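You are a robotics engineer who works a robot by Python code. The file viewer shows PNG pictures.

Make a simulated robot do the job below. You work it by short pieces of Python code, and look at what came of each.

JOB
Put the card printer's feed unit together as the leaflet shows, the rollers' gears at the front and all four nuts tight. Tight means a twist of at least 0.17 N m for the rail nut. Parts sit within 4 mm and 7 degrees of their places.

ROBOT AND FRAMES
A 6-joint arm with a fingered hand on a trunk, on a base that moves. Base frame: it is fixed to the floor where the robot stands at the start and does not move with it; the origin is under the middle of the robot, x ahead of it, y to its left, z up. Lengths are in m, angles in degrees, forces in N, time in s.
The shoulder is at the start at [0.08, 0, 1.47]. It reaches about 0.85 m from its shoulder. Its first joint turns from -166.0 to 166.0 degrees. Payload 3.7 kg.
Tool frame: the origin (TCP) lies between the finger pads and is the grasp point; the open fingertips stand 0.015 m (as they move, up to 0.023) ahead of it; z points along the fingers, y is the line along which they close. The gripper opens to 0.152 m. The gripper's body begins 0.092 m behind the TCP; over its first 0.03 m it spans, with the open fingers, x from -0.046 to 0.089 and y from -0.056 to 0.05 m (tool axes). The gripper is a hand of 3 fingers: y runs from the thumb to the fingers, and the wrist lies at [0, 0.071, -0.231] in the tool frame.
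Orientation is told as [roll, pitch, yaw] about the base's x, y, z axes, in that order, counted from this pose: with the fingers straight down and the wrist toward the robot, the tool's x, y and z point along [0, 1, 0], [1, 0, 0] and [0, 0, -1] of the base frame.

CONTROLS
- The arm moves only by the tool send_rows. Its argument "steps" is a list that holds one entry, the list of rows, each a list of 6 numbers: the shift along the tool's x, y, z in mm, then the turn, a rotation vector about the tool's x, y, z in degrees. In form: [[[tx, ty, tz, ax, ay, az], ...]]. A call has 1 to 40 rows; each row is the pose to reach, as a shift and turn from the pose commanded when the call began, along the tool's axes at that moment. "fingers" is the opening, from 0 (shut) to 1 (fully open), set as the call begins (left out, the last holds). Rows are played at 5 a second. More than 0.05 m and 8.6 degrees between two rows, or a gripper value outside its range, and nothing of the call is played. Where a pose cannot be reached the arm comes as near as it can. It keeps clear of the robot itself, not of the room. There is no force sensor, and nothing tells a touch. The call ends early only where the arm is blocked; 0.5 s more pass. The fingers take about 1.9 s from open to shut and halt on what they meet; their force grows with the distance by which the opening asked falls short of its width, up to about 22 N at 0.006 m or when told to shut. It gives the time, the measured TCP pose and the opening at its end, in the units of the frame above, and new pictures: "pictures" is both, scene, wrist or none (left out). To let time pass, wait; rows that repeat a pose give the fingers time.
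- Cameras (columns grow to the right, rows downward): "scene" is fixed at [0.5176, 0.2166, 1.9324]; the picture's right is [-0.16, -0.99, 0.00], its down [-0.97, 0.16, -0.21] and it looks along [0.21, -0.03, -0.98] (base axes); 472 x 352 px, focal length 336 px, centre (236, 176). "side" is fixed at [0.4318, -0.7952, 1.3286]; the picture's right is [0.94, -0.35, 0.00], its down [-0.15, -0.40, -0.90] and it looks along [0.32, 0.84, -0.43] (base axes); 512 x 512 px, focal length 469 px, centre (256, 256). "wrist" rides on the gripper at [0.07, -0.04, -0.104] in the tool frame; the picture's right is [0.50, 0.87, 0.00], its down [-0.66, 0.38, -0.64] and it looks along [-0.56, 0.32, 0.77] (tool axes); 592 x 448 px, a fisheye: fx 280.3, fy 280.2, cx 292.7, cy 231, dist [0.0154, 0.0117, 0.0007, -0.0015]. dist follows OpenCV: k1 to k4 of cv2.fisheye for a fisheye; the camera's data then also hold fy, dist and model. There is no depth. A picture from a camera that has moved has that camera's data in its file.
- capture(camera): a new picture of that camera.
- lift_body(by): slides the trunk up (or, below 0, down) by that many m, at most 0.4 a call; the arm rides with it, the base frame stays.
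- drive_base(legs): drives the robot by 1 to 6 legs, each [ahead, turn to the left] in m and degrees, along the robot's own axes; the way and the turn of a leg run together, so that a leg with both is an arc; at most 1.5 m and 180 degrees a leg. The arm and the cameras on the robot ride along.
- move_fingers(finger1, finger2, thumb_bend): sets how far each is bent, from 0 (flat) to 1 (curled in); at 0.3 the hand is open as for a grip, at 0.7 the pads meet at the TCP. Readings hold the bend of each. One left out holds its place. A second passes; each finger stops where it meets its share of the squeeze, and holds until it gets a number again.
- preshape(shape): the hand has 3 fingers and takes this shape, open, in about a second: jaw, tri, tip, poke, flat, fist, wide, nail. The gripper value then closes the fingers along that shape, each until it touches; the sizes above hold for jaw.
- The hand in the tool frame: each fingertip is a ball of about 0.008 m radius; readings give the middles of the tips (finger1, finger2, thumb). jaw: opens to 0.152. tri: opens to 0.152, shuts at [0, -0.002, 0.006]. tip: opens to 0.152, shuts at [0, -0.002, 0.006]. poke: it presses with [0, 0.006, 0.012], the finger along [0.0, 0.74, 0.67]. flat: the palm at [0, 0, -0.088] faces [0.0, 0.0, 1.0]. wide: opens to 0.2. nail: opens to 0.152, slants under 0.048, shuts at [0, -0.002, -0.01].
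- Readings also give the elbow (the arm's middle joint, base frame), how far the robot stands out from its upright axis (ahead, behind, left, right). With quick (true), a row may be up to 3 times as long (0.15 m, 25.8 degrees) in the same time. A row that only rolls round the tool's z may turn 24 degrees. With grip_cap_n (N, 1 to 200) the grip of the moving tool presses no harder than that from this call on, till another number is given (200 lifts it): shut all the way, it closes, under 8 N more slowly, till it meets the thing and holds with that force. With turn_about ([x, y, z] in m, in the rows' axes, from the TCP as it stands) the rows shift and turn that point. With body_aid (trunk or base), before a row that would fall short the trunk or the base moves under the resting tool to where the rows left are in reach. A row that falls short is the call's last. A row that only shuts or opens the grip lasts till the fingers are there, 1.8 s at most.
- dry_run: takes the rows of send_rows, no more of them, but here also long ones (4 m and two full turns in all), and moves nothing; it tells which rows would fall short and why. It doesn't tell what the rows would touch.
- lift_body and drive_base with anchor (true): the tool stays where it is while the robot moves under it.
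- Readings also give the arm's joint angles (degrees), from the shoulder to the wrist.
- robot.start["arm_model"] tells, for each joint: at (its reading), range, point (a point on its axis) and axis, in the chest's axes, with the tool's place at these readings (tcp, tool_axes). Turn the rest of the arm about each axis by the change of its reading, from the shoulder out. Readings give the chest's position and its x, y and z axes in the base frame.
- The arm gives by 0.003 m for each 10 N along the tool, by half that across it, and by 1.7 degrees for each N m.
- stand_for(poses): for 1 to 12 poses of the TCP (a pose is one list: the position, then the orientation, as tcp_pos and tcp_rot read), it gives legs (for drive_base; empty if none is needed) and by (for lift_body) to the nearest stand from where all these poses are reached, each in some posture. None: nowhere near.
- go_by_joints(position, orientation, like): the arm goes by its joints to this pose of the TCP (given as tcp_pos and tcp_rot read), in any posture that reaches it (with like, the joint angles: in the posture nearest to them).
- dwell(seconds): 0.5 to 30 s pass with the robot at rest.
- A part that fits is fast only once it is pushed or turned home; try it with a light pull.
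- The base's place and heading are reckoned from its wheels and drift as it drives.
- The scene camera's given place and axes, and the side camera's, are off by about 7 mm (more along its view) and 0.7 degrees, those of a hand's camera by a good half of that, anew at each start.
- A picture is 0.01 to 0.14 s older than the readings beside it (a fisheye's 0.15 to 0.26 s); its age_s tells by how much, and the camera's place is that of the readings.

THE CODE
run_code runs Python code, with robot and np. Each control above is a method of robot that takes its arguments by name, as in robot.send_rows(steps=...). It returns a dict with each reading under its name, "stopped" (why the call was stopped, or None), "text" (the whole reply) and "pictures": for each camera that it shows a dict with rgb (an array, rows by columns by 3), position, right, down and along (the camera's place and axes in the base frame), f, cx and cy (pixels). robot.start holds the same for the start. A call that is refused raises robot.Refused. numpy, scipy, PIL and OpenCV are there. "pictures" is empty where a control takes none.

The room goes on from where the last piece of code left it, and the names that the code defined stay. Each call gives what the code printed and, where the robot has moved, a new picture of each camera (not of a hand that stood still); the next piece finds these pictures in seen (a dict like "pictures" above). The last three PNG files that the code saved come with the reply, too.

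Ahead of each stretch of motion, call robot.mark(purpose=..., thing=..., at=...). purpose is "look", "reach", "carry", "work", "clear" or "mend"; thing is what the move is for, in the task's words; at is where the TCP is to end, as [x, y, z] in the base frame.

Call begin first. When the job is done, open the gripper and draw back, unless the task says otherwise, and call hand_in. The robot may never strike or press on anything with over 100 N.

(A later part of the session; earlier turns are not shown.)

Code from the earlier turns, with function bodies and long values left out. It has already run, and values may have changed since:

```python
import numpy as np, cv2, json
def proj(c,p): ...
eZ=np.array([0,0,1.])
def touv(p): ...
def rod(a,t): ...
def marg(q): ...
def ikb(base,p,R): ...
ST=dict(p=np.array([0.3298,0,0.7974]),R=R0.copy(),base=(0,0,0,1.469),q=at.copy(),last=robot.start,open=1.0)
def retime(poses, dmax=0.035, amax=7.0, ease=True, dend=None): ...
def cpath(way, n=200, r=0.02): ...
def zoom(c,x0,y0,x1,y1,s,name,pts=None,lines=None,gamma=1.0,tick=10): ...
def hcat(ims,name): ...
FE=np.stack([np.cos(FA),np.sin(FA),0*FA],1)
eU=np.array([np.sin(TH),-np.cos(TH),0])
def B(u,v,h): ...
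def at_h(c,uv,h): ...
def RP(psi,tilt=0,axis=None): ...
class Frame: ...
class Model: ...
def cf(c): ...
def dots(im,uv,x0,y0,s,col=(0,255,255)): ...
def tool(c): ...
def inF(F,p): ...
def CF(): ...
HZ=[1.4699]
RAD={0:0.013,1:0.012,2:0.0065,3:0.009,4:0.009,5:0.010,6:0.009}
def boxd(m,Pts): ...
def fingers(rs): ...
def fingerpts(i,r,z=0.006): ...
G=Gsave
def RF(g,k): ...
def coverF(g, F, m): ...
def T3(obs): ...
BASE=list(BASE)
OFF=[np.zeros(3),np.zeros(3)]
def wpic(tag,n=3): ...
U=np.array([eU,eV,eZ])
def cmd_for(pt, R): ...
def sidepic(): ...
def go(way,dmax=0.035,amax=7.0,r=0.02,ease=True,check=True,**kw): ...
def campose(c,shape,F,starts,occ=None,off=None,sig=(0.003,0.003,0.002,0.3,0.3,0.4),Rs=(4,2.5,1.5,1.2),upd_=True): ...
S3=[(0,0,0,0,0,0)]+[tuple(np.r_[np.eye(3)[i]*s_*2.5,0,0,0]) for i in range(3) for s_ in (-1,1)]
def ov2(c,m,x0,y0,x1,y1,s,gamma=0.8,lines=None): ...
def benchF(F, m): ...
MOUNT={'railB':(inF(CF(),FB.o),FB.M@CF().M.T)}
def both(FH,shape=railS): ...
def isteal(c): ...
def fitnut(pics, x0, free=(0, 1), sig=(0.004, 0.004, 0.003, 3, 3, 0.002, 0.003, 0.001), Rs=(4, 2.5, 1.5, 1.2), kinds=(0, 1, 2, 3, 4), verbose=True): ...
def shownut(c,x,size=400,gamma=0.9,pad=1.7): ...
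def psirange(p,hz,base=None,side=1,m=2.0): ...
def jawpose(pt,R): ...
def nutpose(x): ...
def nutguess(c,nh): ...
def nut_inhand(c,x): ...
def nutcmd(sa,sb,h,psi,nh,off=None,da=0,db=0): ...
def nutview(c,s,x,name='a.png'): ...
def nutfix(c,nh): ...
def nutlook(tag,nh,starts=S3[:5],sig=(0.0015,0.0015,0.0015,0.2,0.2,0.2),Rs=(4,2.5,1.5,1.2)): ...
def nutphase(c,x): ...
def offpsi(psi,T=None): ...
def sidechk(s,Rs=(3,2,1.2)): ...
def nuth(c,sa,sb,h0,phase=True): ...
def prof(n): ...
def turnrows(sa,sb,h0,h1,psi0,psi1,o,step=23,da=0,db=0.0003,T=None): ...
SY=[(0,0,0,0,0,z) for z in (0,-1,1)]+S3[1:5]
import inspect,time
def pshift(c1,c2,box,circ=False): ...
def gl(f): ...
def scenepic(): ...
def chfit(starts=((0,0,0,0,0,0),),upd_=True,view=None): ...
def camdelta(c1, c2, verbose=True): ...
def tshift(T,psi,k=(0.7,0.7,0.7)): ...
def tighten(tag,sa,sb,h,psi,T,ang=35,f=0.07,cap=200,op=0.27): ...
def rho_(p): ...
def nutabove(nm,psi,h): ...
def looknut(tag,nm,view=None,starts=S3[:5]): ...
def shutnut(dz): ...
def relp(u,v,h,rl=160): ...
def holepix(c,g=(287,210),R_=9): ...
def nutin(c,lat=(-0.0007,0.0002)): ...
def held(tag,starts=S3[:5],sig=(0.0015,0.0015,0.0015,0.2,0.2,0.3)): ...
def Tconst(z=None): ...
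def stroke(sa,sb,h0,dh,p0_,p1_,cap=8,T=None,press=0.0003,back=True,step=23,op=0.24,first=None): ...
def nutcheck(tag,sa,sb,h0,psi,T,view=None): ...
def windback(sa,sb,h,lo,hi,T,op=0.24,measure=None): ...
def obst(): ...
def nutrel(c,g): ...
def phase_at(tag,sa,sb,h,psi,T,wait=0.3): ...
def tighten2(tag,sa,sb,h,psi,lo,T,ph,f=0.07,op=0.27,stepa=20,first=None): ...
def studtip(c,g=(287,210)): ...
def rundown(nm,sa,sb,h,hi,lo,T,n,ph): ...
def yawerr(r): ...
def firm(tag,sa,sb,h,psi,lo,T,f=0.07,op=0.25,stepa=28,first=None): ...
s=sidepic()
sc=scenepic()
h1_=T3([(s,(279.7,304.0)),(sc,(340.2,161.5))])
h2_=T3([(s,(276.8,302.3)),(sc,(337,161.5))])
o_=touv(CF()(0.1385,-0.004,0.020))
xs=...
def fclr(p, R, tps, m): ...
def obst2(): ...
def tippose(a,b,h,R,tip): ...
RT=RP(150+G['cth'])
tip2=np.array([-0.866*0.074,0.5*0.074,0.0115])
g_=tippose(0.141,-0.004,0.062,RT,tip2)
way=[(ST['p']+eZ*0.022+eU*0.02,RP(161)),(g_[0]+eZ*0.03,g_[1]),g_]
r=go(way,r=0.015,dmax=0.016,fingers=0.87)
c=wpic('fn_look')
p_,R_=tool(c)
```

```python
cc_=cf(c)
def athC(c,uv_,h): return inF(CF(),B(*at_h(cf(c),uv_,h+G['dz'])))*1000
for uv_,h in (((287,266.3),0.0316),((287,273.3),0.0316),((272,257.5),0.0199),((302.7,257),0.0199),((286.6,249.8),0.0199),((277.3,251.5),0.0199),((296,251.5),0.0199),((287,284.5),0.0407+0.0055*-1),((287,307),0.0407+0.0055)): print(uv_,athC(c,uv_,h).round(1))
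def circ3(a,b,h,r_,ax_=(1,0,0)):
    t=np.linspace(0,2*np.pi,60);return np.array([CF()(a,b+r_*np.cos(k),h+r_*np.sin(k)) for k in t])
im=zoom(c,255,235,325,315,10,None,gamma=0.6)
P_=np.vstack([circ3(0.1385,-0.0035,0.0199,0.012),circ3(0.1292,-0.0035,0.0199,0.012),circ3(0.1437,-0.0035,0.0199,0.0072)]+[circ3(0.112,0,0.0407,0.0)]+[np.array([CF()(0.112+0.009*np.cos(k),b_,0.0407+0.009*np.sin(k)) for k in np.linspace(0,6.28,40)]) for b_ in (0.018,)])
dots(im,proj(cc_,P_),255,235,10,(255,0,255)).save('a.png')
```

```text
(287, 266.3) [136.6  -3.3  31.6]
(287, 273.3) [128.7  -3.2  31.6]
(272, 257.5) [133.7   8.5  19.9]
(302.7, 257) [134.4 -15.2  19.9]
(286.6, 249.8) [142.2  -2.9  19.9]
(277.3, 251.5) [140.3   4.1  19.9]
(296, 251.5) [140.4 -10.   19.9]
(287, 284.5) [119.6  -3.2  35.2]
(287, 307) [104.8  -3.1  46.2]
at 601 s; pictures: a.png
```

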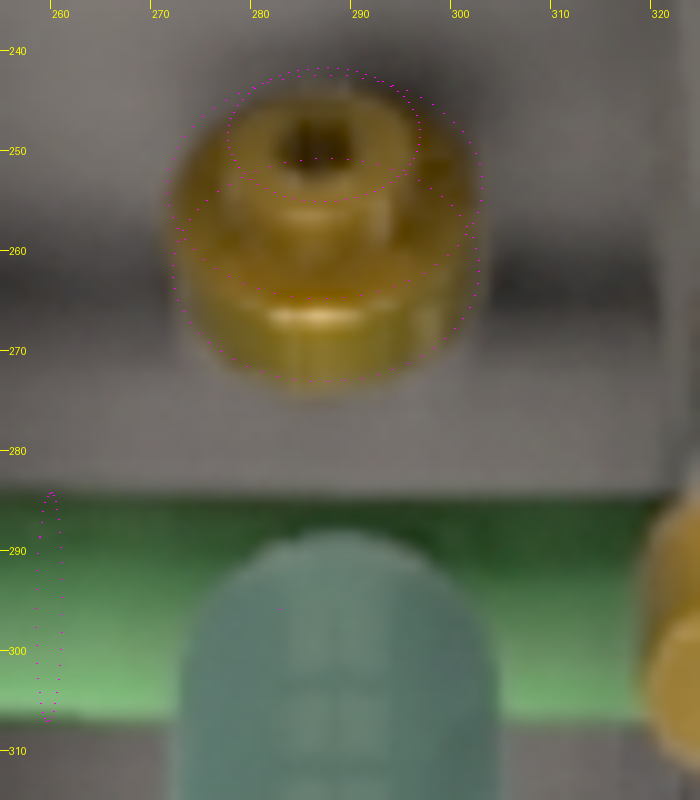

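```python
def fcaps(rs):
    out=[]
    for i,r_ in enumerate(rs):
        Q=fingerpts(i,r_);e=(Q[3]-Q[2]);Q[3]=Q[3]-0.002*e/np.linalg.norm(e)
        for k,(ra,rb) in enumerate([(0.011,0.011),(0.011,0.0105),(0.0102,0.0098)]):
            for t in np.linspace(0,1,10): out.append((*(Q[k]+(Q[k+1]-Q[k])*t),ra+(rb-ra)*t,i))
    return np.array(out)
def endmodel():
    m=obst();m.Bx=[b_ for b_ in m.Bx if not(abs(b_[1][1]+0.032)<1e-6 and b_[2][0]>0.11)];m.box(Frame(0,0,0),-0.5,1,-0.1,0.5,-0.1,G['bz']);coverF(G,RF(G,'cv_'),m);return m
mE=endmodel()
def fclr(p,R,rs,m=None):
    S=fcaps(rs);P_=p+S[:,:3]@R.T;q=(P_-CF().o)@CF().M.T;d=np.minimum(boxd(m or mE,P_),np.where(abs(q[:,1])<0.04,np.hypot(q[:,0]-0.112,q[:,2]-0.0407)-0.009,9))-S[:,3]
    return [float(round(1000*d[S[:,4]==i].min(),1)) for i in range(3)]
def Rtilt(th,psi=150): return rod(CF().M[1],np.radians(th))@RP(psi+G['cth'])
print(FE,(U@Rtilt(45)[:,2]).round(2))
def pinchpose(ac,bc,h,th,fw,rc):
    R=Rtilt(th);mid=0.5*(FE[0]+FE[2])*rc+np.array([0,0,0.006]);return CF()(ac+fw,bc,h)-R@mid,R
for th in (20,30,40,50):
    for ac in (0.151,0.154,0.157):
        row=[]
        for fw in (0.003,0.006):
            rc=np.sqrt(0.0188**2-fw**2)/0.866;p_,R_=pinchpose(ac,0,0.0198,th,fw,rc);row.append((fclr(p_,R_,[rc,0.06,rc]),fclr(p_,R_,[rc+0.003,0.06,rc+0.003])[0]))
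        q_=ikb((*BASE[:3],HZ[0]),p_,R_);print(th,ac,row,None if q_ is None else (round(marg(q_)),q_.round().tolist()))
```

```text
[[ 0.866  0.5    0.   ]
 [-0.866  0.5    0.   ]
 [ 0.    -1.    -0.   ]] [-0.71 -0.01 -0.71]
20 0.151 [([-3.2, 5.8, -3.2], -3.6), ([-0.5, 2.5, -0.5], -0.9)] (9, [8.0, -6.0, 0.0, 99.0, 8.0, -60.0, -163.0])
20 0.154 [([-0.9, 2.9, -0.9], -1.4), ([1.8, -0.4, 1.8], 1.3)] (8, [9.0, -6.0, 0.0, 99.0, 9.0, -60.0, -164.0])
20 0.157 [([1.4, 0.0, 1.4], 0.8), ([3.6, -3.3, 3.6], 3.6)] (8, [9.0, -6.0, 0.0, 98.0, 9.0, -60.0, -164.0])
30 0.151 [([-2.5, 5.9, -2.5], -3.2), ([0.1, 3.3, 0.1], -0.6)] (1, [16.0, -4.0, 0.0, 94.0, 22.0, -63.0, -171.0])
30 0.154 [([-0.4, 3.7, -0.4], -1.1), ([2.3, 1.4, 2.3], 1.5)] (0, [17.0, -3.0, 0.0, 94.0, 22.0, -63.0, -172.0])
30 0.157 [([1.8, 1.8, 1.8], 1.0), ([3.5, -0.3, 3.5], 3.4)] (0, [17.0, -3.0, 0.0, 93.0, 22.0, -63.0, -172.0])
40 0.151 [([-2.1, 9.7, -2.1], -3.0), ([0.4, 8.3, 0.4], -0.5)] (-6, [23.0, 0.0, 0.0, 86.0, 33.0, -67.0, -178.0])
40 0.154 [([-0.1, 8.7, -0.1], -1.0), ([2.5, 7.6, 2.5], 1.5)] (-6, [24.0, 0.0, 0.0, 86.0, 33.0, -67.0, -178.0])
40 0.157 [([2.0, 8.0, 2.0], 1.0), ([3.3, 7.3, 3.3], 3.0)] (-7, [24.0, 1.0, 0.0, 85.0, 34.0, -67.0, -179.0])
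50 0.151 [([-1.9, 16.0, -1.9], -2.9), ([0.6, 15.7, 0.6], -0.5)] (-5, [28.0, 5.0, 0.0, 75.0, 43.0, -70.0, 177.0])
50 0.154 [([0.2, 16.0, 0.2], -1.0), ([2.3, 15.9, 2.3], 1.4)] (-4, [29.0, 5.0, 0.0, 75.0, 43.0, -70.0, 176.0])
50 0.157 [([2.1, 16.2, 2.1], 0.9), ([3.1, 16.4, 3.1], 2.6)] (-4, [29.0, 5.0, 0.0, 75.0, 43.0, -71.0, 176.0])
at 601 s; pictures: none, as the robot has not moved
```

```python
tip2=np.array([-0.0648,0.0368,0.0062])
def tipnow(c,i=1):
    p_,R_=tool(c);return inF(CF(),p_+R_@np.array(c['last']['fingertips'][i]))*1000
r=go([tippose(0.1345,-0.0033,0.054,RT,tip2),tippose(0.1335,-0.0033,0.0428,RT,tip2)],dmax=0.006,r=0.004);time.sleep(0.7)
c=wpic('fn_a');campose(c,benchF,CF(),S3,sig=(0.002,0.002,0.0015,0.2,0.2,0.3));print(tipnow(c).round(1));s=sidepic()
hcat([zoom(c,245,235,335,330,7,None,gamma=0.6),zoom(s,250,260,315,325,10,None,gamma=0.55,pts=proj(cf(s),np.array([CF()(*tipnow(c)/1000)])))],'a.png')
```

```text
t 602.7 stop None err [ 3.1  1.5 -3.2] rot 0.7 open 0.1324 bend [0.35, 0.35, 0.35] q [3.6, -7.8, 0.0, 105.6, -12.6, -59.0, -159.6] hz 1.4766
scores [635, 631, 622, 615, 609, 481, 411]
fn_a true-cmd [ 0.5  0.1 -2.8] [-0.72  0.61 -0.25]
[133.7  -1.6  44.1]
at 603 s; pictures: scene, wrist, side, a.png
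```

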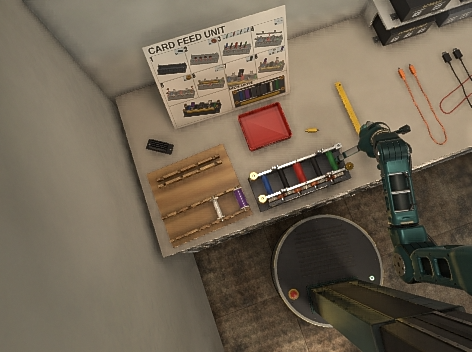

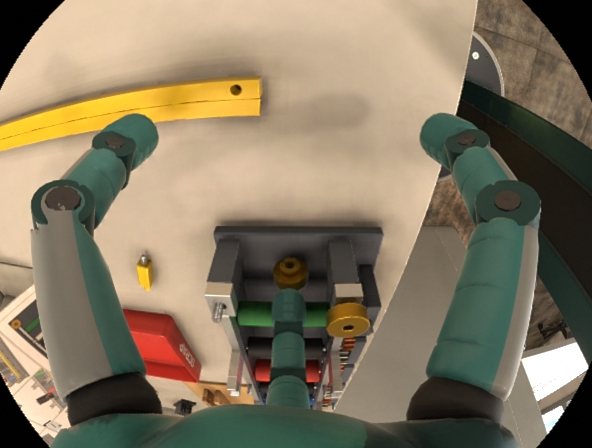

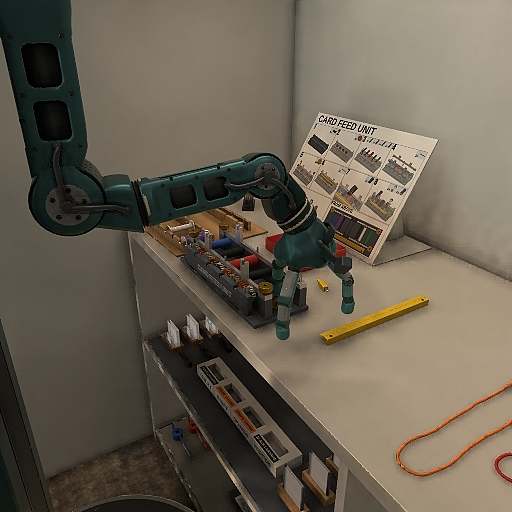

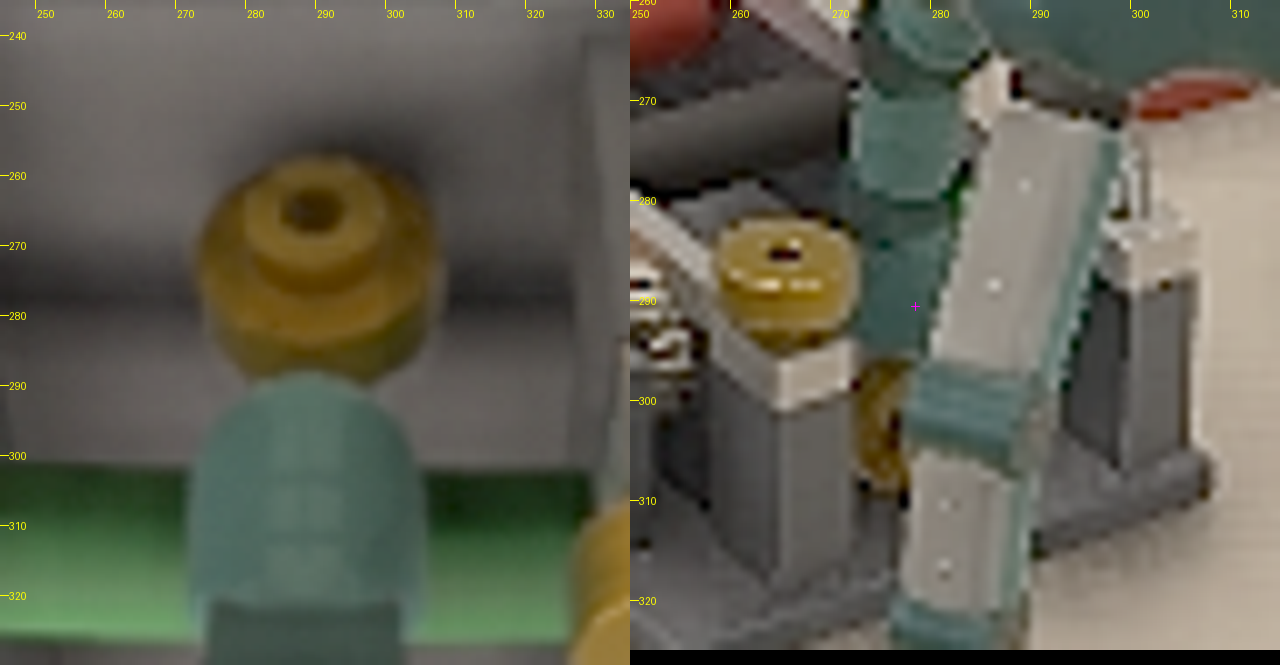

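```python
robot.mark(purpose="mend",thing="fallen fourth rail nut, tip it onto its collar",at=[float(v) for v in tippose(0.1435,-0.003,0.0388,RT,tip2)[0]])
r=go([tippose(0.1325,-0.003,0.0392,RT,tip2),tippose(0.1435,-0.003,0.0388,RT,tip2)],dmax=0.002,r=0.001);print(r['fingertips']);time.sleep(0.7)
c=wpic('fn_b');campose(c,benchF,CF(),S3,sig=(0.002,0.002,0.0015,0.2,0.2,0.3));print(tipnow(c).round(1));s=sidepic()
hcat([zoom(c,245,225,335,320,7,None,gamma=0.6),zoom(s,250,260,315,325,10,None,gamma=0.55,pts=proj(cf(s),np.array([CF()(*tipnow(c)/1000)])))],'a.png')
```

```text
t 605.2 stop None err [ 1.3  1.5 -1.2] rot 0.92 open 0.1324 bend [0.35, 0.35, 0.35] q [5.7, -7.6, 0.0, 104.5, -11.3, -57.8, -161.7] hz 1.4766
[[0.0646, 0.0368, 0.0061], [-0.0632, 0.037, 0.0061], [-0.0004, -0.0744, 0.0061]]
scores [577, 576, 575, 574, 561, 519, 398]
fn_b true-cmd [ 0.1 -0.6 -2.1] [-0.65  0.7  -0.44]
[144.3  -4.5  39.8]
at 605 s; pictures: scene, wrist, side, a.png
```

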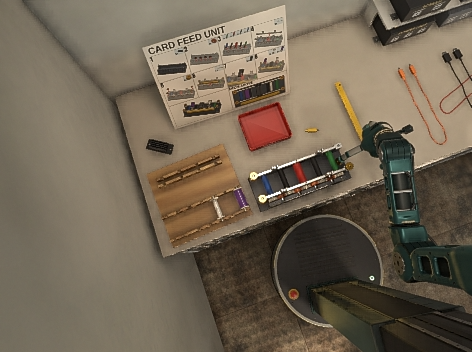

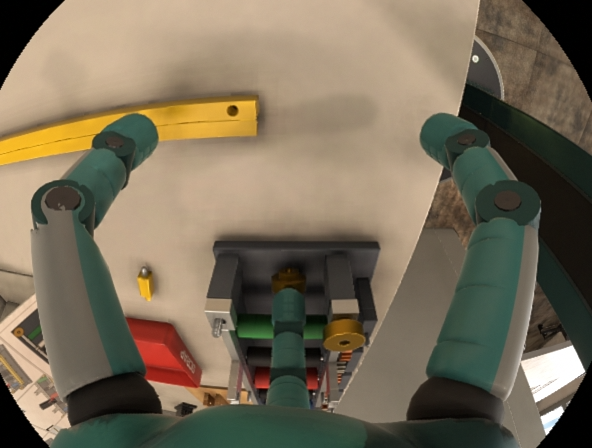

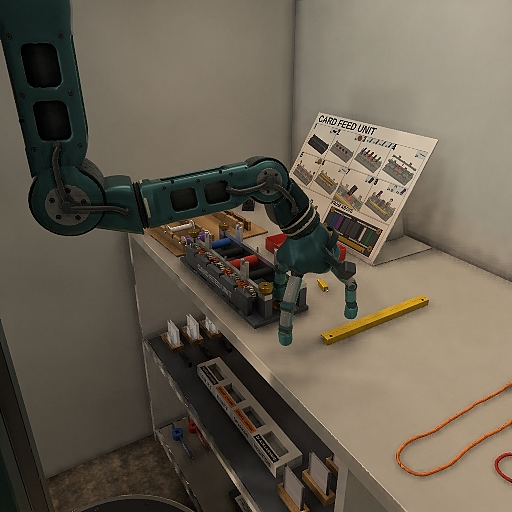

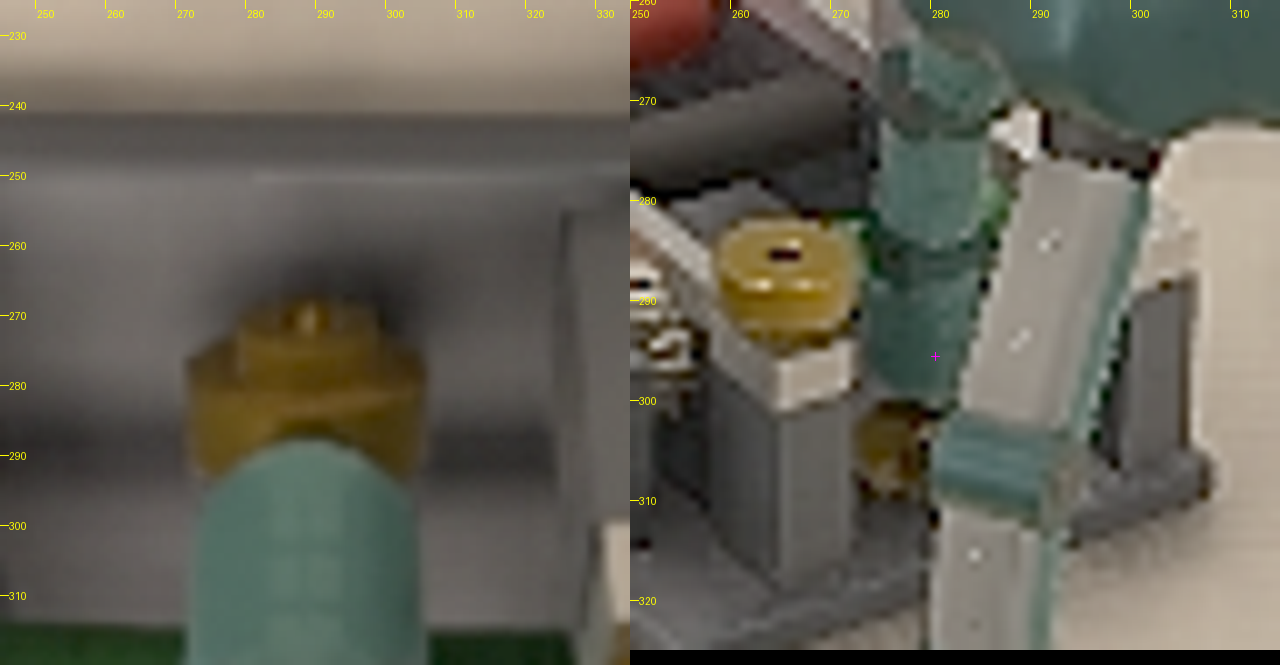

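```python
r=go([tippose(0.1515,-0.0035,0.0392,RT,tip2)],dmax=0.002);print(r['fingertips']);time.sleep(0.7)
c=wpic('fn_c');campose(c,benchF,CF(),S3,sig=(0.002,0.002,0.0015,0.2,0.2,0.3));print(tipnow(c).round(1));s=sidepic()
hcat([zoom(c,245,225,335,320,7,None,gamma=0.6),zoom(s,250,260,315,325,10,None,gamma=0.55,pts=proj(cf(s),np.array([CF()(*tipnow(c)/1000)])))],'a.png')
```

```text
t 606.8 stop None err [ 1.6  1.8 -2.1] rot 0.6 open 0.132 bend [0.35, 0.35, 0.36] q [7.3, -7.2, 0.0, 103.9, -10.2, -57.2, -164.2] hz 1.4767
[[0.0646, 0.0368, 0.0061], [-0.0632, 0.037, 0.0061], [-0.0004, -0.0744, 0.0061]]
scores [533, 524, 524, 524, 522, 518, 350]
fn_c true-cmd [ 2.1 -2.2 -1.6] [-0.54  0.25 -0.48]
[154.9  -6.   39.2]
at 607 s; pictures: scene, wrist, side, a.png
```

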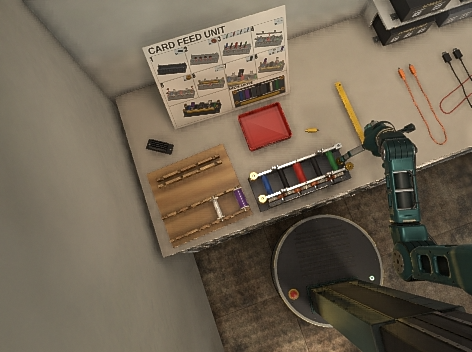

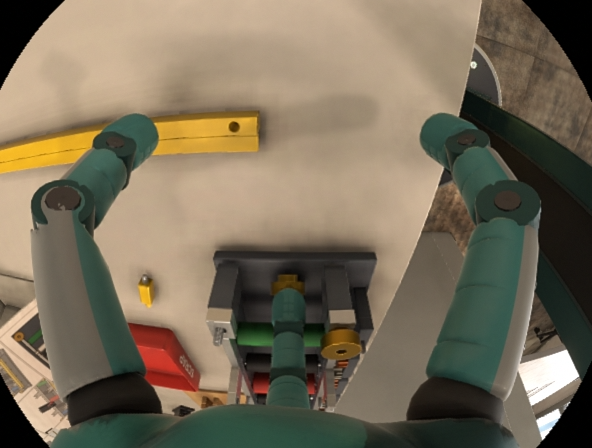

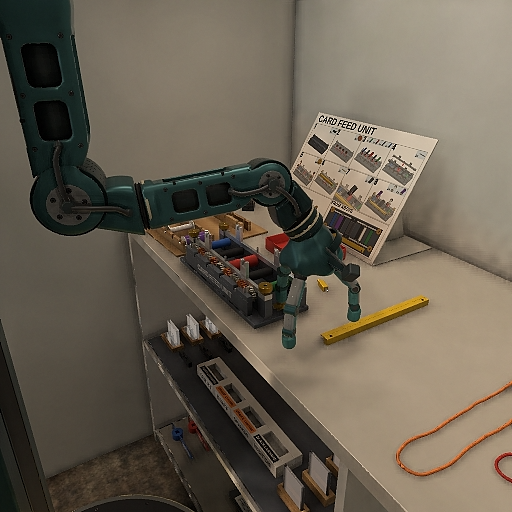

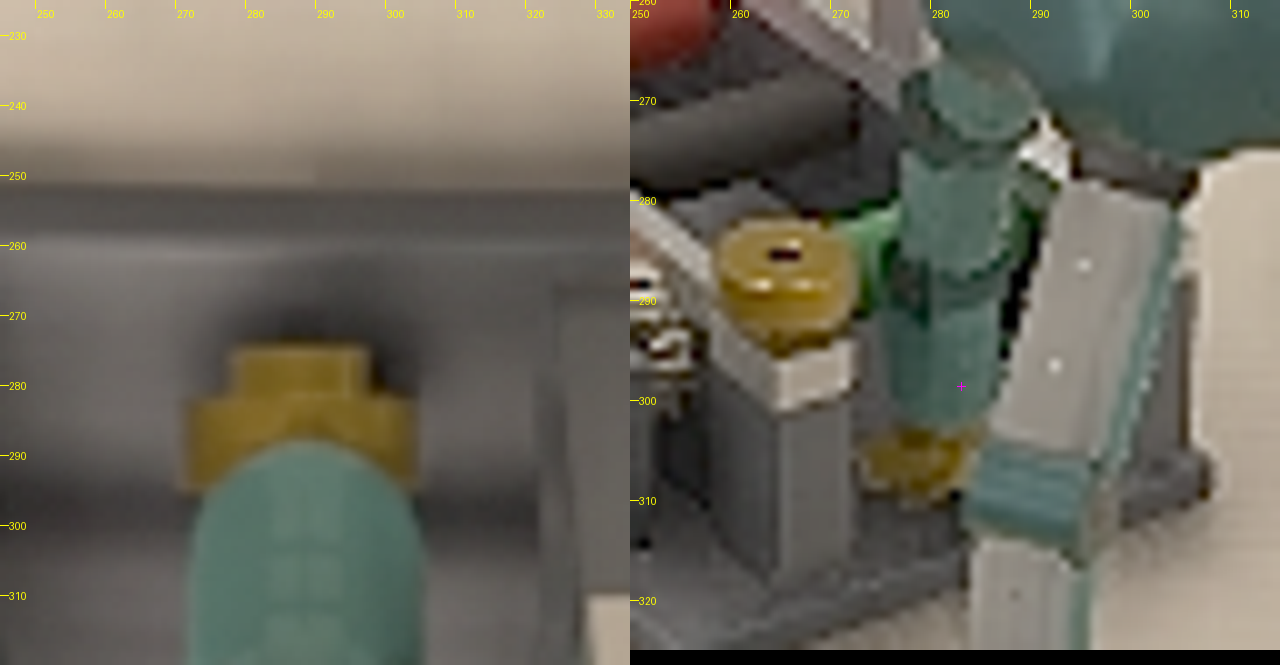

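```python
OFF[0]=np.array([0.7,-1.0,-2.2])@U/1000;OFF[1]=np.radians(np.array([-0.65,0.5,-0.4])@U);tip2=np.array([-0.064,0.0369,0.0061])
r=go([tippose(0.148,-0.004,0.0435,RT,tip2),tippose(0.137,-0.004,0.0425,RT,tip2),tippose(0.1335,-0.004,0.0365,RT,tip2),tippose(0.1445,-0.004,0.0345,RT,tip2)],dmax=lambda p:0.005 if touv(p)[2]>0.0455 else 0.0028,r=0.003);print(r['fingertips']);time.sleep(0.7)
c=wpic('fn_d');campose(c,benchF,CF(),S3,sig=(0.002,0.002,0.0015,0.2,0.2,0.3));print(tipnow(c).round(1));s=sidepic()
hcat([zoom(c,245,225,335,320,7,None,gamma=0.6),zoom(s,250,260,315,325,10,None,gamma=0.55,pts=proj(cf(s),np.array([CF()(*tipnow(c)/1000)])))],'a.png')
```

```text
t 609.3 stop None err [ 1.7  2.1 -1.6] rot 0.45 open 0.1323 bend [0.35, 0.35, 0.35] q [5.3, -7.3, 0.0, 102.9, -11.8, -56.7, -161.6] hz 1.4766
[[0.0646, 0.0368, 0.0061], [-0.0654, 0.0365, 0.0061], [-0.0004, -0.0744, 0.0061]]
scores [540, 526, 524, 518, 509, 500, 331]
fn_d true-cmd [ 0.8 -1.9 -1.7] [-1.25  0.23 -0.43]
[143.6  -3.9  34.7]
at 609 s; pictures: scene, wrist, side, a.png
```

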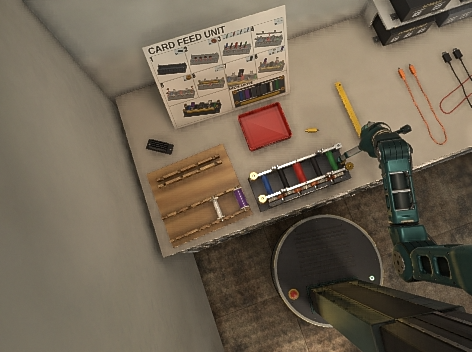

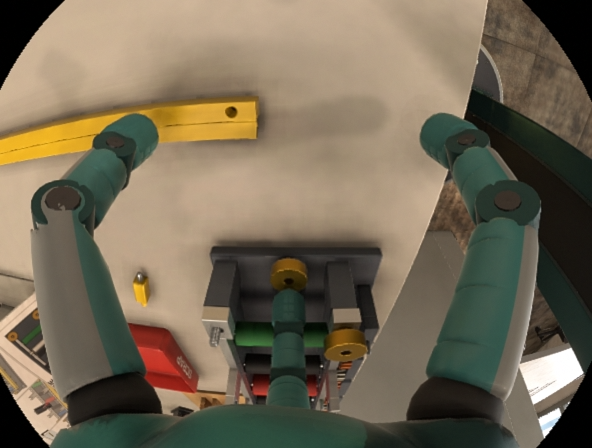

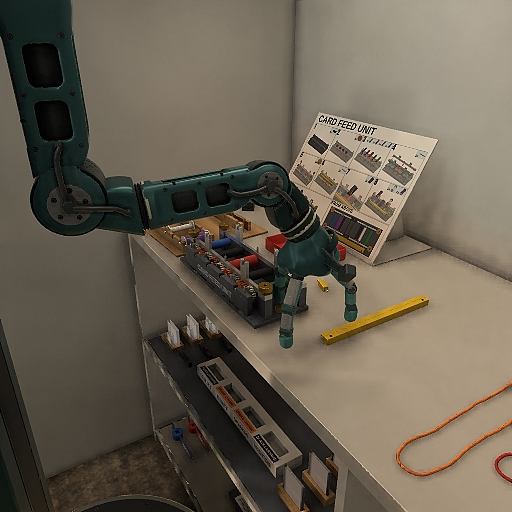

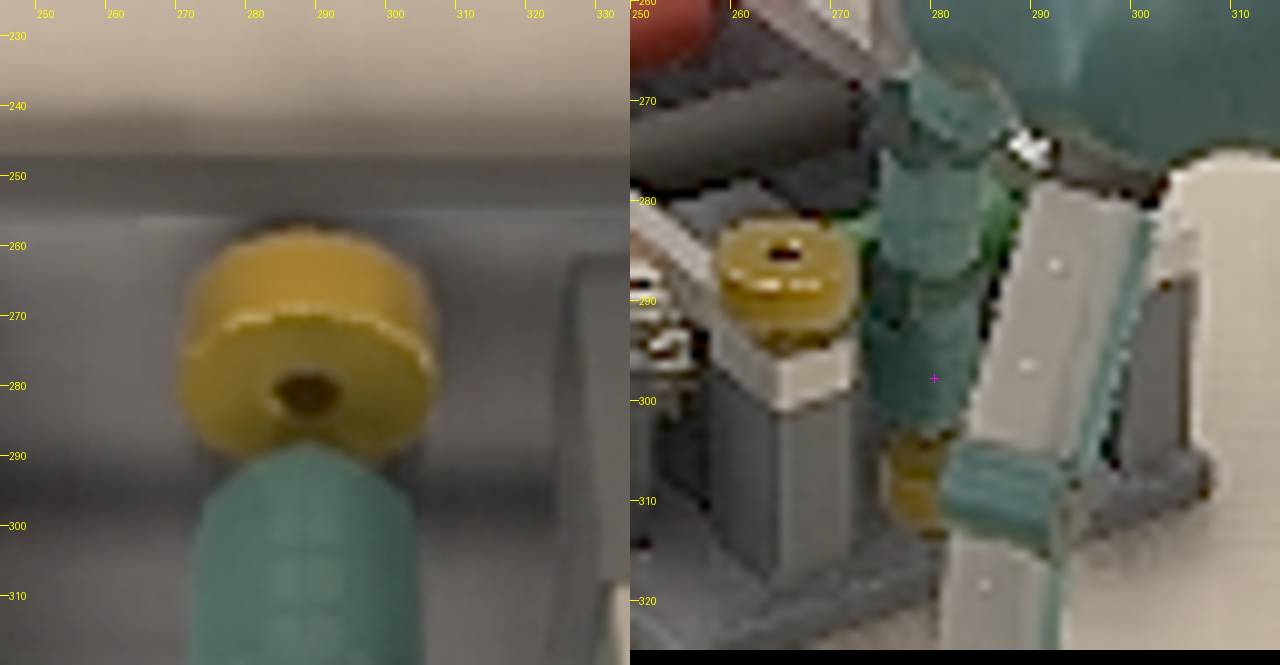

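```python
def nutonplate(c,g):
    X=at_h(cf(c),g,0.0226+G['dz']);x=fitnut([c],[X[0],X[1],0.0133+G['dz']],free=(0,1),Rs=(2.5,1.5,1.2));q=inF(CF(),B(*x[:3]));print('nut on plate',(q*1000).round(1));return x,q
x,qn=nutonplate(c,(288.8,281));print('plate edge',athC(c,(288,255.5),0.0081).round(1),athC(c,(260,255.8),0.0081).round(1));shownut(c,x,600,pad=2.2,gamma=0.6).save('a.png')
```

```text
nut [151.2   -2.76  12.35   0.     0.    12.     9.3    3.5 ] [67]
nut on plate [150.7  -5.2  13.3]
plate edge [159.8  -4.5   8.1] [159.5  14.3   8.1]
at 609 s; pictures: a.png
```

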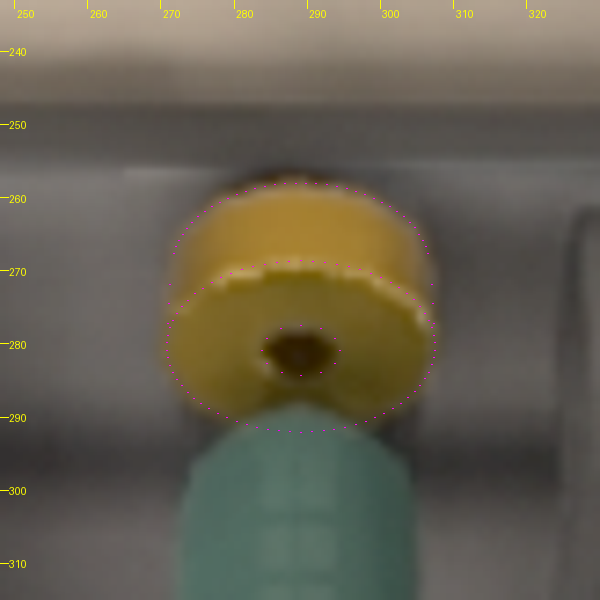

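```python
OFF[0]=np.array([0.8,-1.5,-1.9])@U/1000
d_=np.array([0.9,0.436]);a0=qn[:2]-d_*0.0188;a1=qn[:2]-d_*0.0140
r=go([tippose(*(a0+d_*0.001),0.0340,RT,tip2),tippose(*a0,0.0284,RT,tip2),tippose(*a1,0.0284,RT,tip2)],dmax=lambda p:0.004 if touv(p)[2]>0.0375 else 0.002,r=0.002);print(r['fingertips']);time.sleep(0.7)
c=wpic('fn_e');campose(c,benchF,CF(),S3,sig=(0.002,0.002,0.0015,0.2,0.2,0.3));print(tipnow(c).round(1))
g=proj(cf(c),np.array([CF()(*(qn[:2]+d_*0.0045),0.0226)]))[0];g=holepix(c,holepix(c,g,7),5);print(g);x,qn2=nutonplate(c,g);print('plate edge check');hcat([shownut(c,x,600,pad=2.2,gamma=0.6),ov2(c,benchF(CF(),Model()),180,200,400,380,3.3)],'a.png')
```

```text
t 611.4 stop None err [ 1.8  2.  -1.7] rot 0.4 open 0.1324 bend [0.35, 0.35, 0.35] q [4.6, -9.0, 0.0, 103.1, -12.1, -54.8, -160.3] hz 1.4766
[[0.0636, 0.037, 0.0065], [-0.0643, 0.0378, 0.0058], [-0.0004, -0.0744, 0.0061]]
scores [517, 514, 511, 511, 510, 508, 506]
fn_e true-cmd [ 0.5 -1.8 -1.3] [-1.43  0.17 -0.28]
[137.  -12.4  29.3]
[276.5956 279.0594]
nut [153.06  -1.82  12.35   0.     0.    12.     9.3    3.5 ] [70]
nut on plate [152.5  -4.2  13.3]
plate edge check
at 611 s; pictures: scene, wrist, side, a.png
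```

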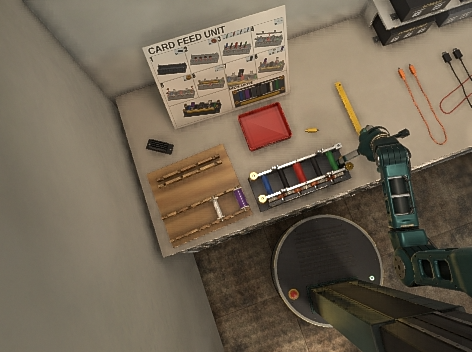

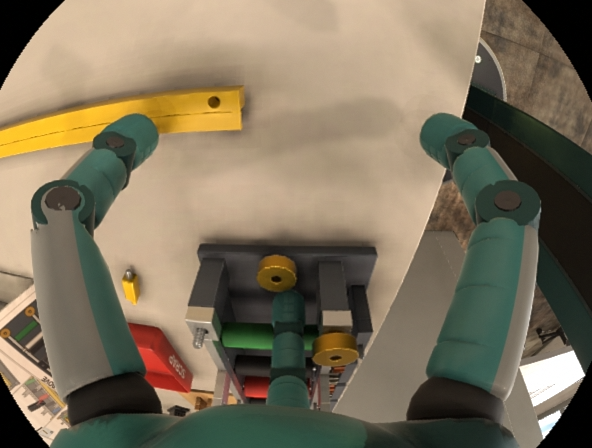

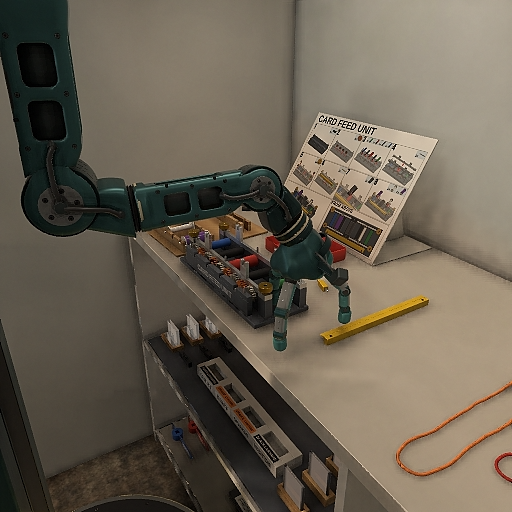

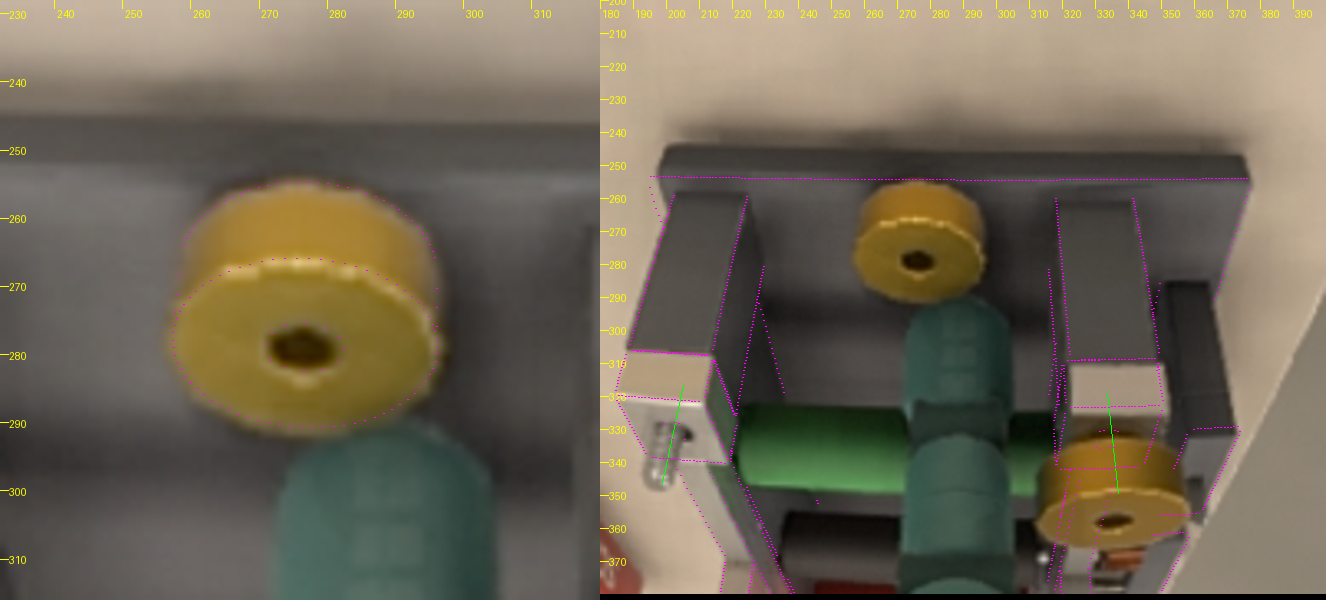

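```python
r=go([(ST['p']+CF().M.T@np.array([0.0035,0.0023,-0.0003]),ST['R'])],dmax=0.0015);time.sleep(0.7)
c=wpic('fn_f');campose(c,benchF,CF(),S3,sig=(0.002,0.002,0.0015,0.2,0.2,0.3));print(tipnow(c).round(1))
g=holepix(c,holepix(c,(276.6,279),7),5);print(g);x,qn2=nutonplate(c,g);hcat([shownut(c,x,600,pad=2.2,gamma=0.6),ov2(c,benchF(CF(),Model()),180,200,400,380,3.3)],'a.png')
def pinchpose(ac,bc,h,th,fw,rc,yaw=0):
    Y=rod(eZ,np.radians(yaw));R=Y@Rtilt(th);mid=0.5*(FE[0]+FE[2])*rc+np.array([0,0,0.006]);return CF()(ac,bc,h)+Y@CF().M[0]*fw-R@mid,R
for th in (15,22,28):
    for yaw in (0,4,8):
        for fw in (0.003,0.005):
            rc=np.sqrt(0.0188**2-fw**2)/0.866;p_,R_=pinchpose(qn2[0],qn2[1],0.0200,th,fw,rc,yaw);q_=ikb((*BASE[:3],HZ[0]),p_,R_)
            print(th,yaw,fw,round(rc*1e3,1),fclr(p_,R_,[rc,0.084,rc]),fclr(p_,R_,[rc+0.004,0.045,rc+0.004]),round(marg(q_)))
```

```text
t 612.4 stop None err [ 0.9  1.7 -2.1] rot 0.4 open 0.1321 bend [0.35, 0.35, 0.35] q [5.2, -8.6, 0.0, 102.6, -11.7, -54.6, -161.0] hz 1.4766
scores [502, 500, 495, 492, 488, 488, 450]
fn_f true-cmd [ 0.  -2.2 -1.3] [-1.55  0.24 -0.22]
[140.9  -8.9  28.2]
[276.2376 278.7093]
nut [156.75   0.5   12.35   0.     0.    12.     9.3    3.5 ] [67]
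nut on plate [156.3  -2.   13.3]
15 0 0.003 21.4 [-0.7, -5.5, 1.8] [-1.2, -11.3, 1.2] 13
15 0 0.005 20.9 [1.2, -3.2, 3.4] [0.6, -13.5, 3.1] 13
15 4 0.003 21.4 [0.9, -5.3, -0.0] [0.3, -11.4, -0.5] 8
15 4 0.005 20.9 [2.7, -3.0, 1.8] [2.3, -13.6, 1.3] 7
15 8 0.003 21.4 [2.2, -4.6, -1.9] [2.0, -11.8, -2.4] 2
15 8 0.005 20.9 [4.1, -2.4, -0.1] [4.0, -14.0, -0.6] 2
22 0 0.003 21.4 [-0.4, 1.5, 2.2] [-1.2, -13.8, 1.5] 7
22 0 0.005 20.9 [1.4, 3.2, 3.3] [0.7, -15.7, 3.2] 6
22 4 0.003 21.4 [1.0, 1.7, 0.5] [0.4, -13.9, -0.2] 2
22 4 0.005 20.9 [2.9, 3.4, 2.3] [2.3, -15.8, 1.5] 1
22 8 0.003 21.4 [2.4, 2.1, -1.3] [2.0, -14.2, -2.0] -3
22 8 0.005 20.9 [4.1, 3.8, 0.5] [4.0, -16.0, -0.3] -4
28 0 0.003 21.4 [-0.2, 11.1, 2.5] [-1.2, -11.1, 1.5] 2
28 0 0.005 20.9 [1.6, 12.4, 3.2] [0.7, -11.5, 3.0] 1
28 4 0.003 21.4 [1.2, 11.2, 0.9] [0.4, -11.1, -0.1] -3
28 4 0.005 20.9 [2.9, 12.5, 2.6] [2.3, -11.4, 1.6] -3
28 8 0.003 21.4 [2.4, 11.1, -0.9] [2.0, -11.2, -1.8] -7
28 8 0.005 20.9 [4.1, 11.4, 0.8] [4.0, -11.4, -0.1] -8
at 612 s; pictures: scene, wrist, side, a.png
```

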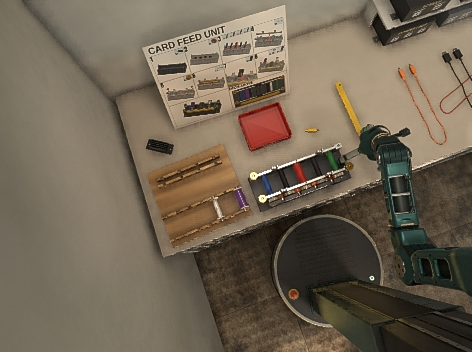

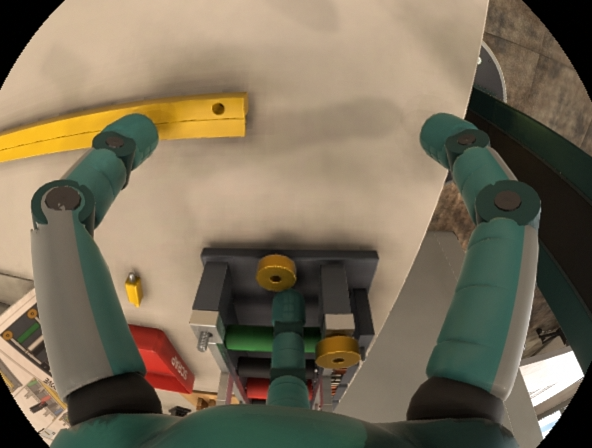

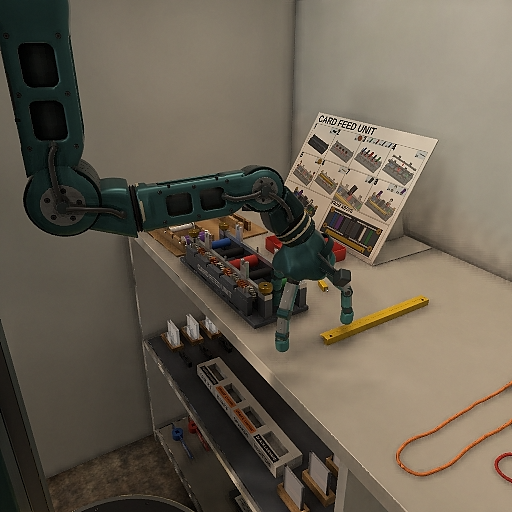

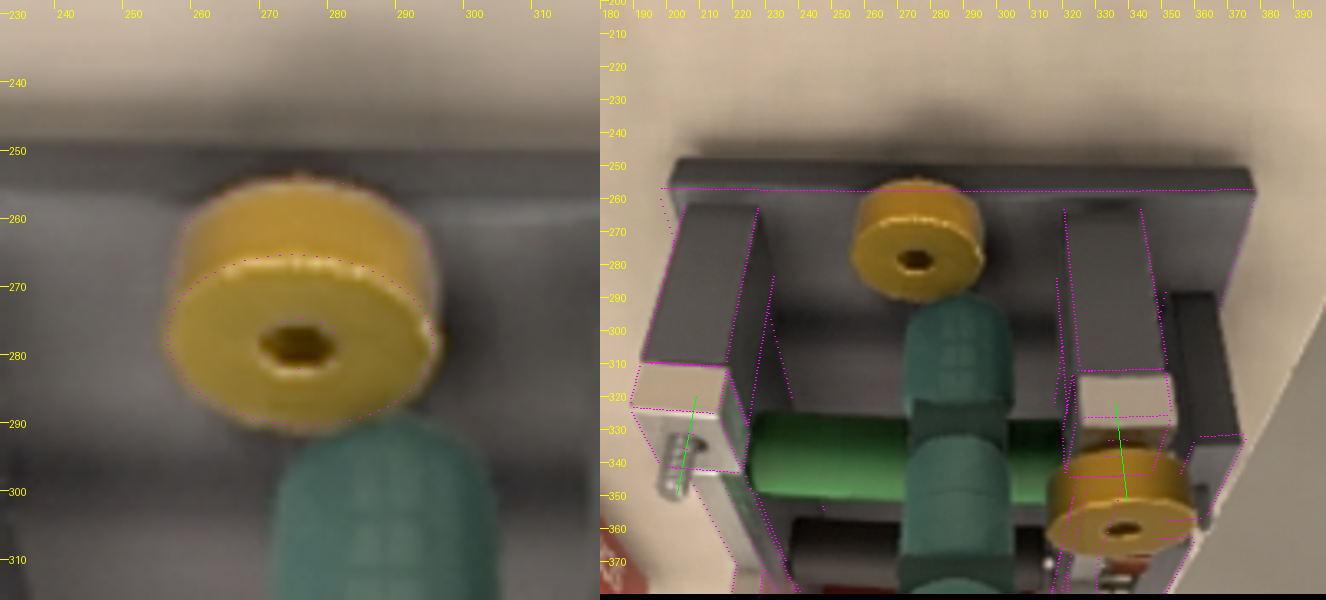

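```python
OFF[0]=np.array([0.5,-1.8,-1.5])@U/1000;OFF[1]=np.radians(np.array([-0.9,0.3,-0.3])@U)
RC_=np.sqrt(0.0188**2-0.005**2)/0.866
pre=cmd_for(*pinchpose(qn2[0]+0.020,qn2[1],0.0245,25,0.005,RC_));print(fclr(*pinchpose(qn2[0]+0.020,qn2[1],0.0245,25,0.005,RC_),[0.074]*3),fclr(*pinchpose(qn2[0]+0.020,qn2[1],0.0245,25,0.005,RC_),[0.026,0.09,0.026]))
way=[(ST['p']+eZ*0.012-eU*0.002,ST['R']),cmd_for(*pinchpose(qn2[0]+0.035,qn2[1],0.046,12,0.005,RC_)),pre]
path=retime(cpath([(ST['p'],ST['R'])]+way,r=0.008),0.003,2.0);print(np.min([fclr(p_+OFF[0],R_,[0.074]*3) for p_,R_ in path],0))
nutc=CF()(qn2[0],qn2[1],0.018);print('f2 to nut',min(np.linalg.norm(p_+OFF[0]+R_@tip2-nutc) for p_,R_ in path))
robot.mark(purpose="mend",thing="fallen fourth rail nut, pinch it off the plate",at=[float(v) for v in pinchpose(qn2[0],qn2[1],0.020,25,0.005,RC_)[0]])
```

```text
[9.4, 3.3, 9.4] [18.7, 15.5, 18.7]
[ 8.6  0.6 10.6]
f2 to nut 0.02063481467880961
at 612 s; pictures: none, as the robot has not moved
```

```python
way=[(ST['p']+eZ*0.014-eU*0.001,ST['R']),cmd_for(*pinchpose(qn2[0]+0.036,qn2[1],0.050,16,0.005,RC_)),pre]
path=retime(cpath([(ST['p'],ST['R'])]+way,r=0.008),0.003,2.0);cl=np.array([fclr(p_+OFF[0],R_,[0.074]*3) for p_,R_ in path]);print(cl.min(0),cl[:,1].argmin(),len(cl));assert cl.min()>2.5
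r=go(way,r=0.008,dmax=0.01,amax=5,grip_cap_n=8)
r=fingers([0.0255,0.090,0.0255]);time.sleep(0.6)
c=wpic('fn_g');campose(c,benchF,CF(),S3+SY[1:3],sig=(0.002,0.002,0.002,0.4,0.4,0.5));print([tipnow(c,i).round(1) for i in range(3)])
g=proj(cf(c),np.array([CF()(*qn2[:2],0.0226)]))[0];g=holepix(c,holepix(c,g,7),5);print(g);x,qn3=nutonplate(c,g);hcat([shownut(c,x,600,pad=3,gamma=0.6),ov2(c,benchF(CF(),Model()),160,140,420,380,2.6)],'a.png')
```

```text
[ 8.6  3.  10.6] 23 24
Traceback (most recent call last):
  File "code249", line 3, in <module>
    r=go(way,r=0.008,dmax=0.01,amax=5,grip_cap_n=8)
  File "code138", line 14, in go
    assert np.isfinite(qs).all() and min(marg(q) for q in qs)>0.5,(qs[np.argmin([marg(q) if np.isfinite(q).all() else -99 for q in qs])])
           ^^^^^^^^^^^^^^^^^^^^^^^^^^^^^^^^^^^^^^^^^^^^^^^^^^^^^^
AssertionError: [  17.0563   -4.0506    0.       96.9515   18.0999  -62.8349 -172.5775]
at 612 s; pictures: none, as the robot has not moved
```

```python
pre=cmd_for(*pinchpose(qn2[0]+0.020,qn2[1],0.028,24,0.005,RC_,-4))
way=[(ST['p']+eZ*0.014-eU*0.001,ST['R']),cmd_for(*pinchpose(qn2[0]+0.036,qn2[1],0.050,15,0.005,RC_,-4)),pre]
path=retime(cpath([(ST['p'],ST['R'])]+way,r=0.008),0.003,2.0);cl=np.array([fclr(p_+OFF[0],R_,[0.074]*3) for p_,R_ in path]);print(cl.min(0),cl[:,1].argmin(),len(cl));assert cl.min()>2.5
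print(ikb((*BASE[:3],HZ[0]),*cmd_for(*pinchpose(qn2[0],qn2[1],0.020,24,0.005,RC_,0))))
r=go(way,r=0.008,dmax=0.01,amax=5,grip_cap_n=8)
r=fingers([0.0255,0.090,0.0255]);time.sleep(0.6)
c=wpic('fn_g');campose(c,benchF,CF(),S3+SY[1:3],sig=(0.002,0.002,0.002,0.4,0.4,0.5));print([tipnow(c,i).round(1) for i in range(3)])
g=proj(cf(c),np.array([CF()(*qn2[:2],0.0226)]))[0];g=holepix(c,holepix(c,g,7),5);print(g);x,qn3=nutonplate(c,g);hcat([shownut(c,x,600,pad=3,gamma=0.6),ov2(c,benchF(CF(),Model()),160,140,420,380,2.6)],'a.png')
```

```text
[12.4  4.8 14.5] 0 23
[  12.3547   -5.6069    0.       97.6771   14.7424  -60.3286 -167.8777]
t 614.7 stop None err [ 1.7  1.4 -3.7] rot 0.43 open 0.1321 bend [0.35, 0.35, 0.35] q [15.5, -4.9, 0.0, 98.3, 14.2, -61.6, -166.4] hz 1.4766
bend [0.46, 0.32, 0.41] [[0.0462, 0.0274, 0.0077], [-0.0692, 0.0403, 0.0063], [-0.0003, -0.0454, 0.0094]]
scores [722, 720, 718, 707, 706, 646, 566, 464, 432]
fn_g true-cmd [ 2.1 -1.4 -3.1] [-1.02  0.1  -0.53]
[array([193.2, -49.7,  18.5]), array([100.1,   3.9,  62.6]), array([195.3,  36.7,  18.4])]
[291.1183 208.9199]
nut [158.25   0.87  12.35   0.     0.    12.     9.3    3.5 ] [70]
nut on plate [157.8  -1.6  13.3]
at 616 s; pictures: scene, wrist, side, a.png
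```

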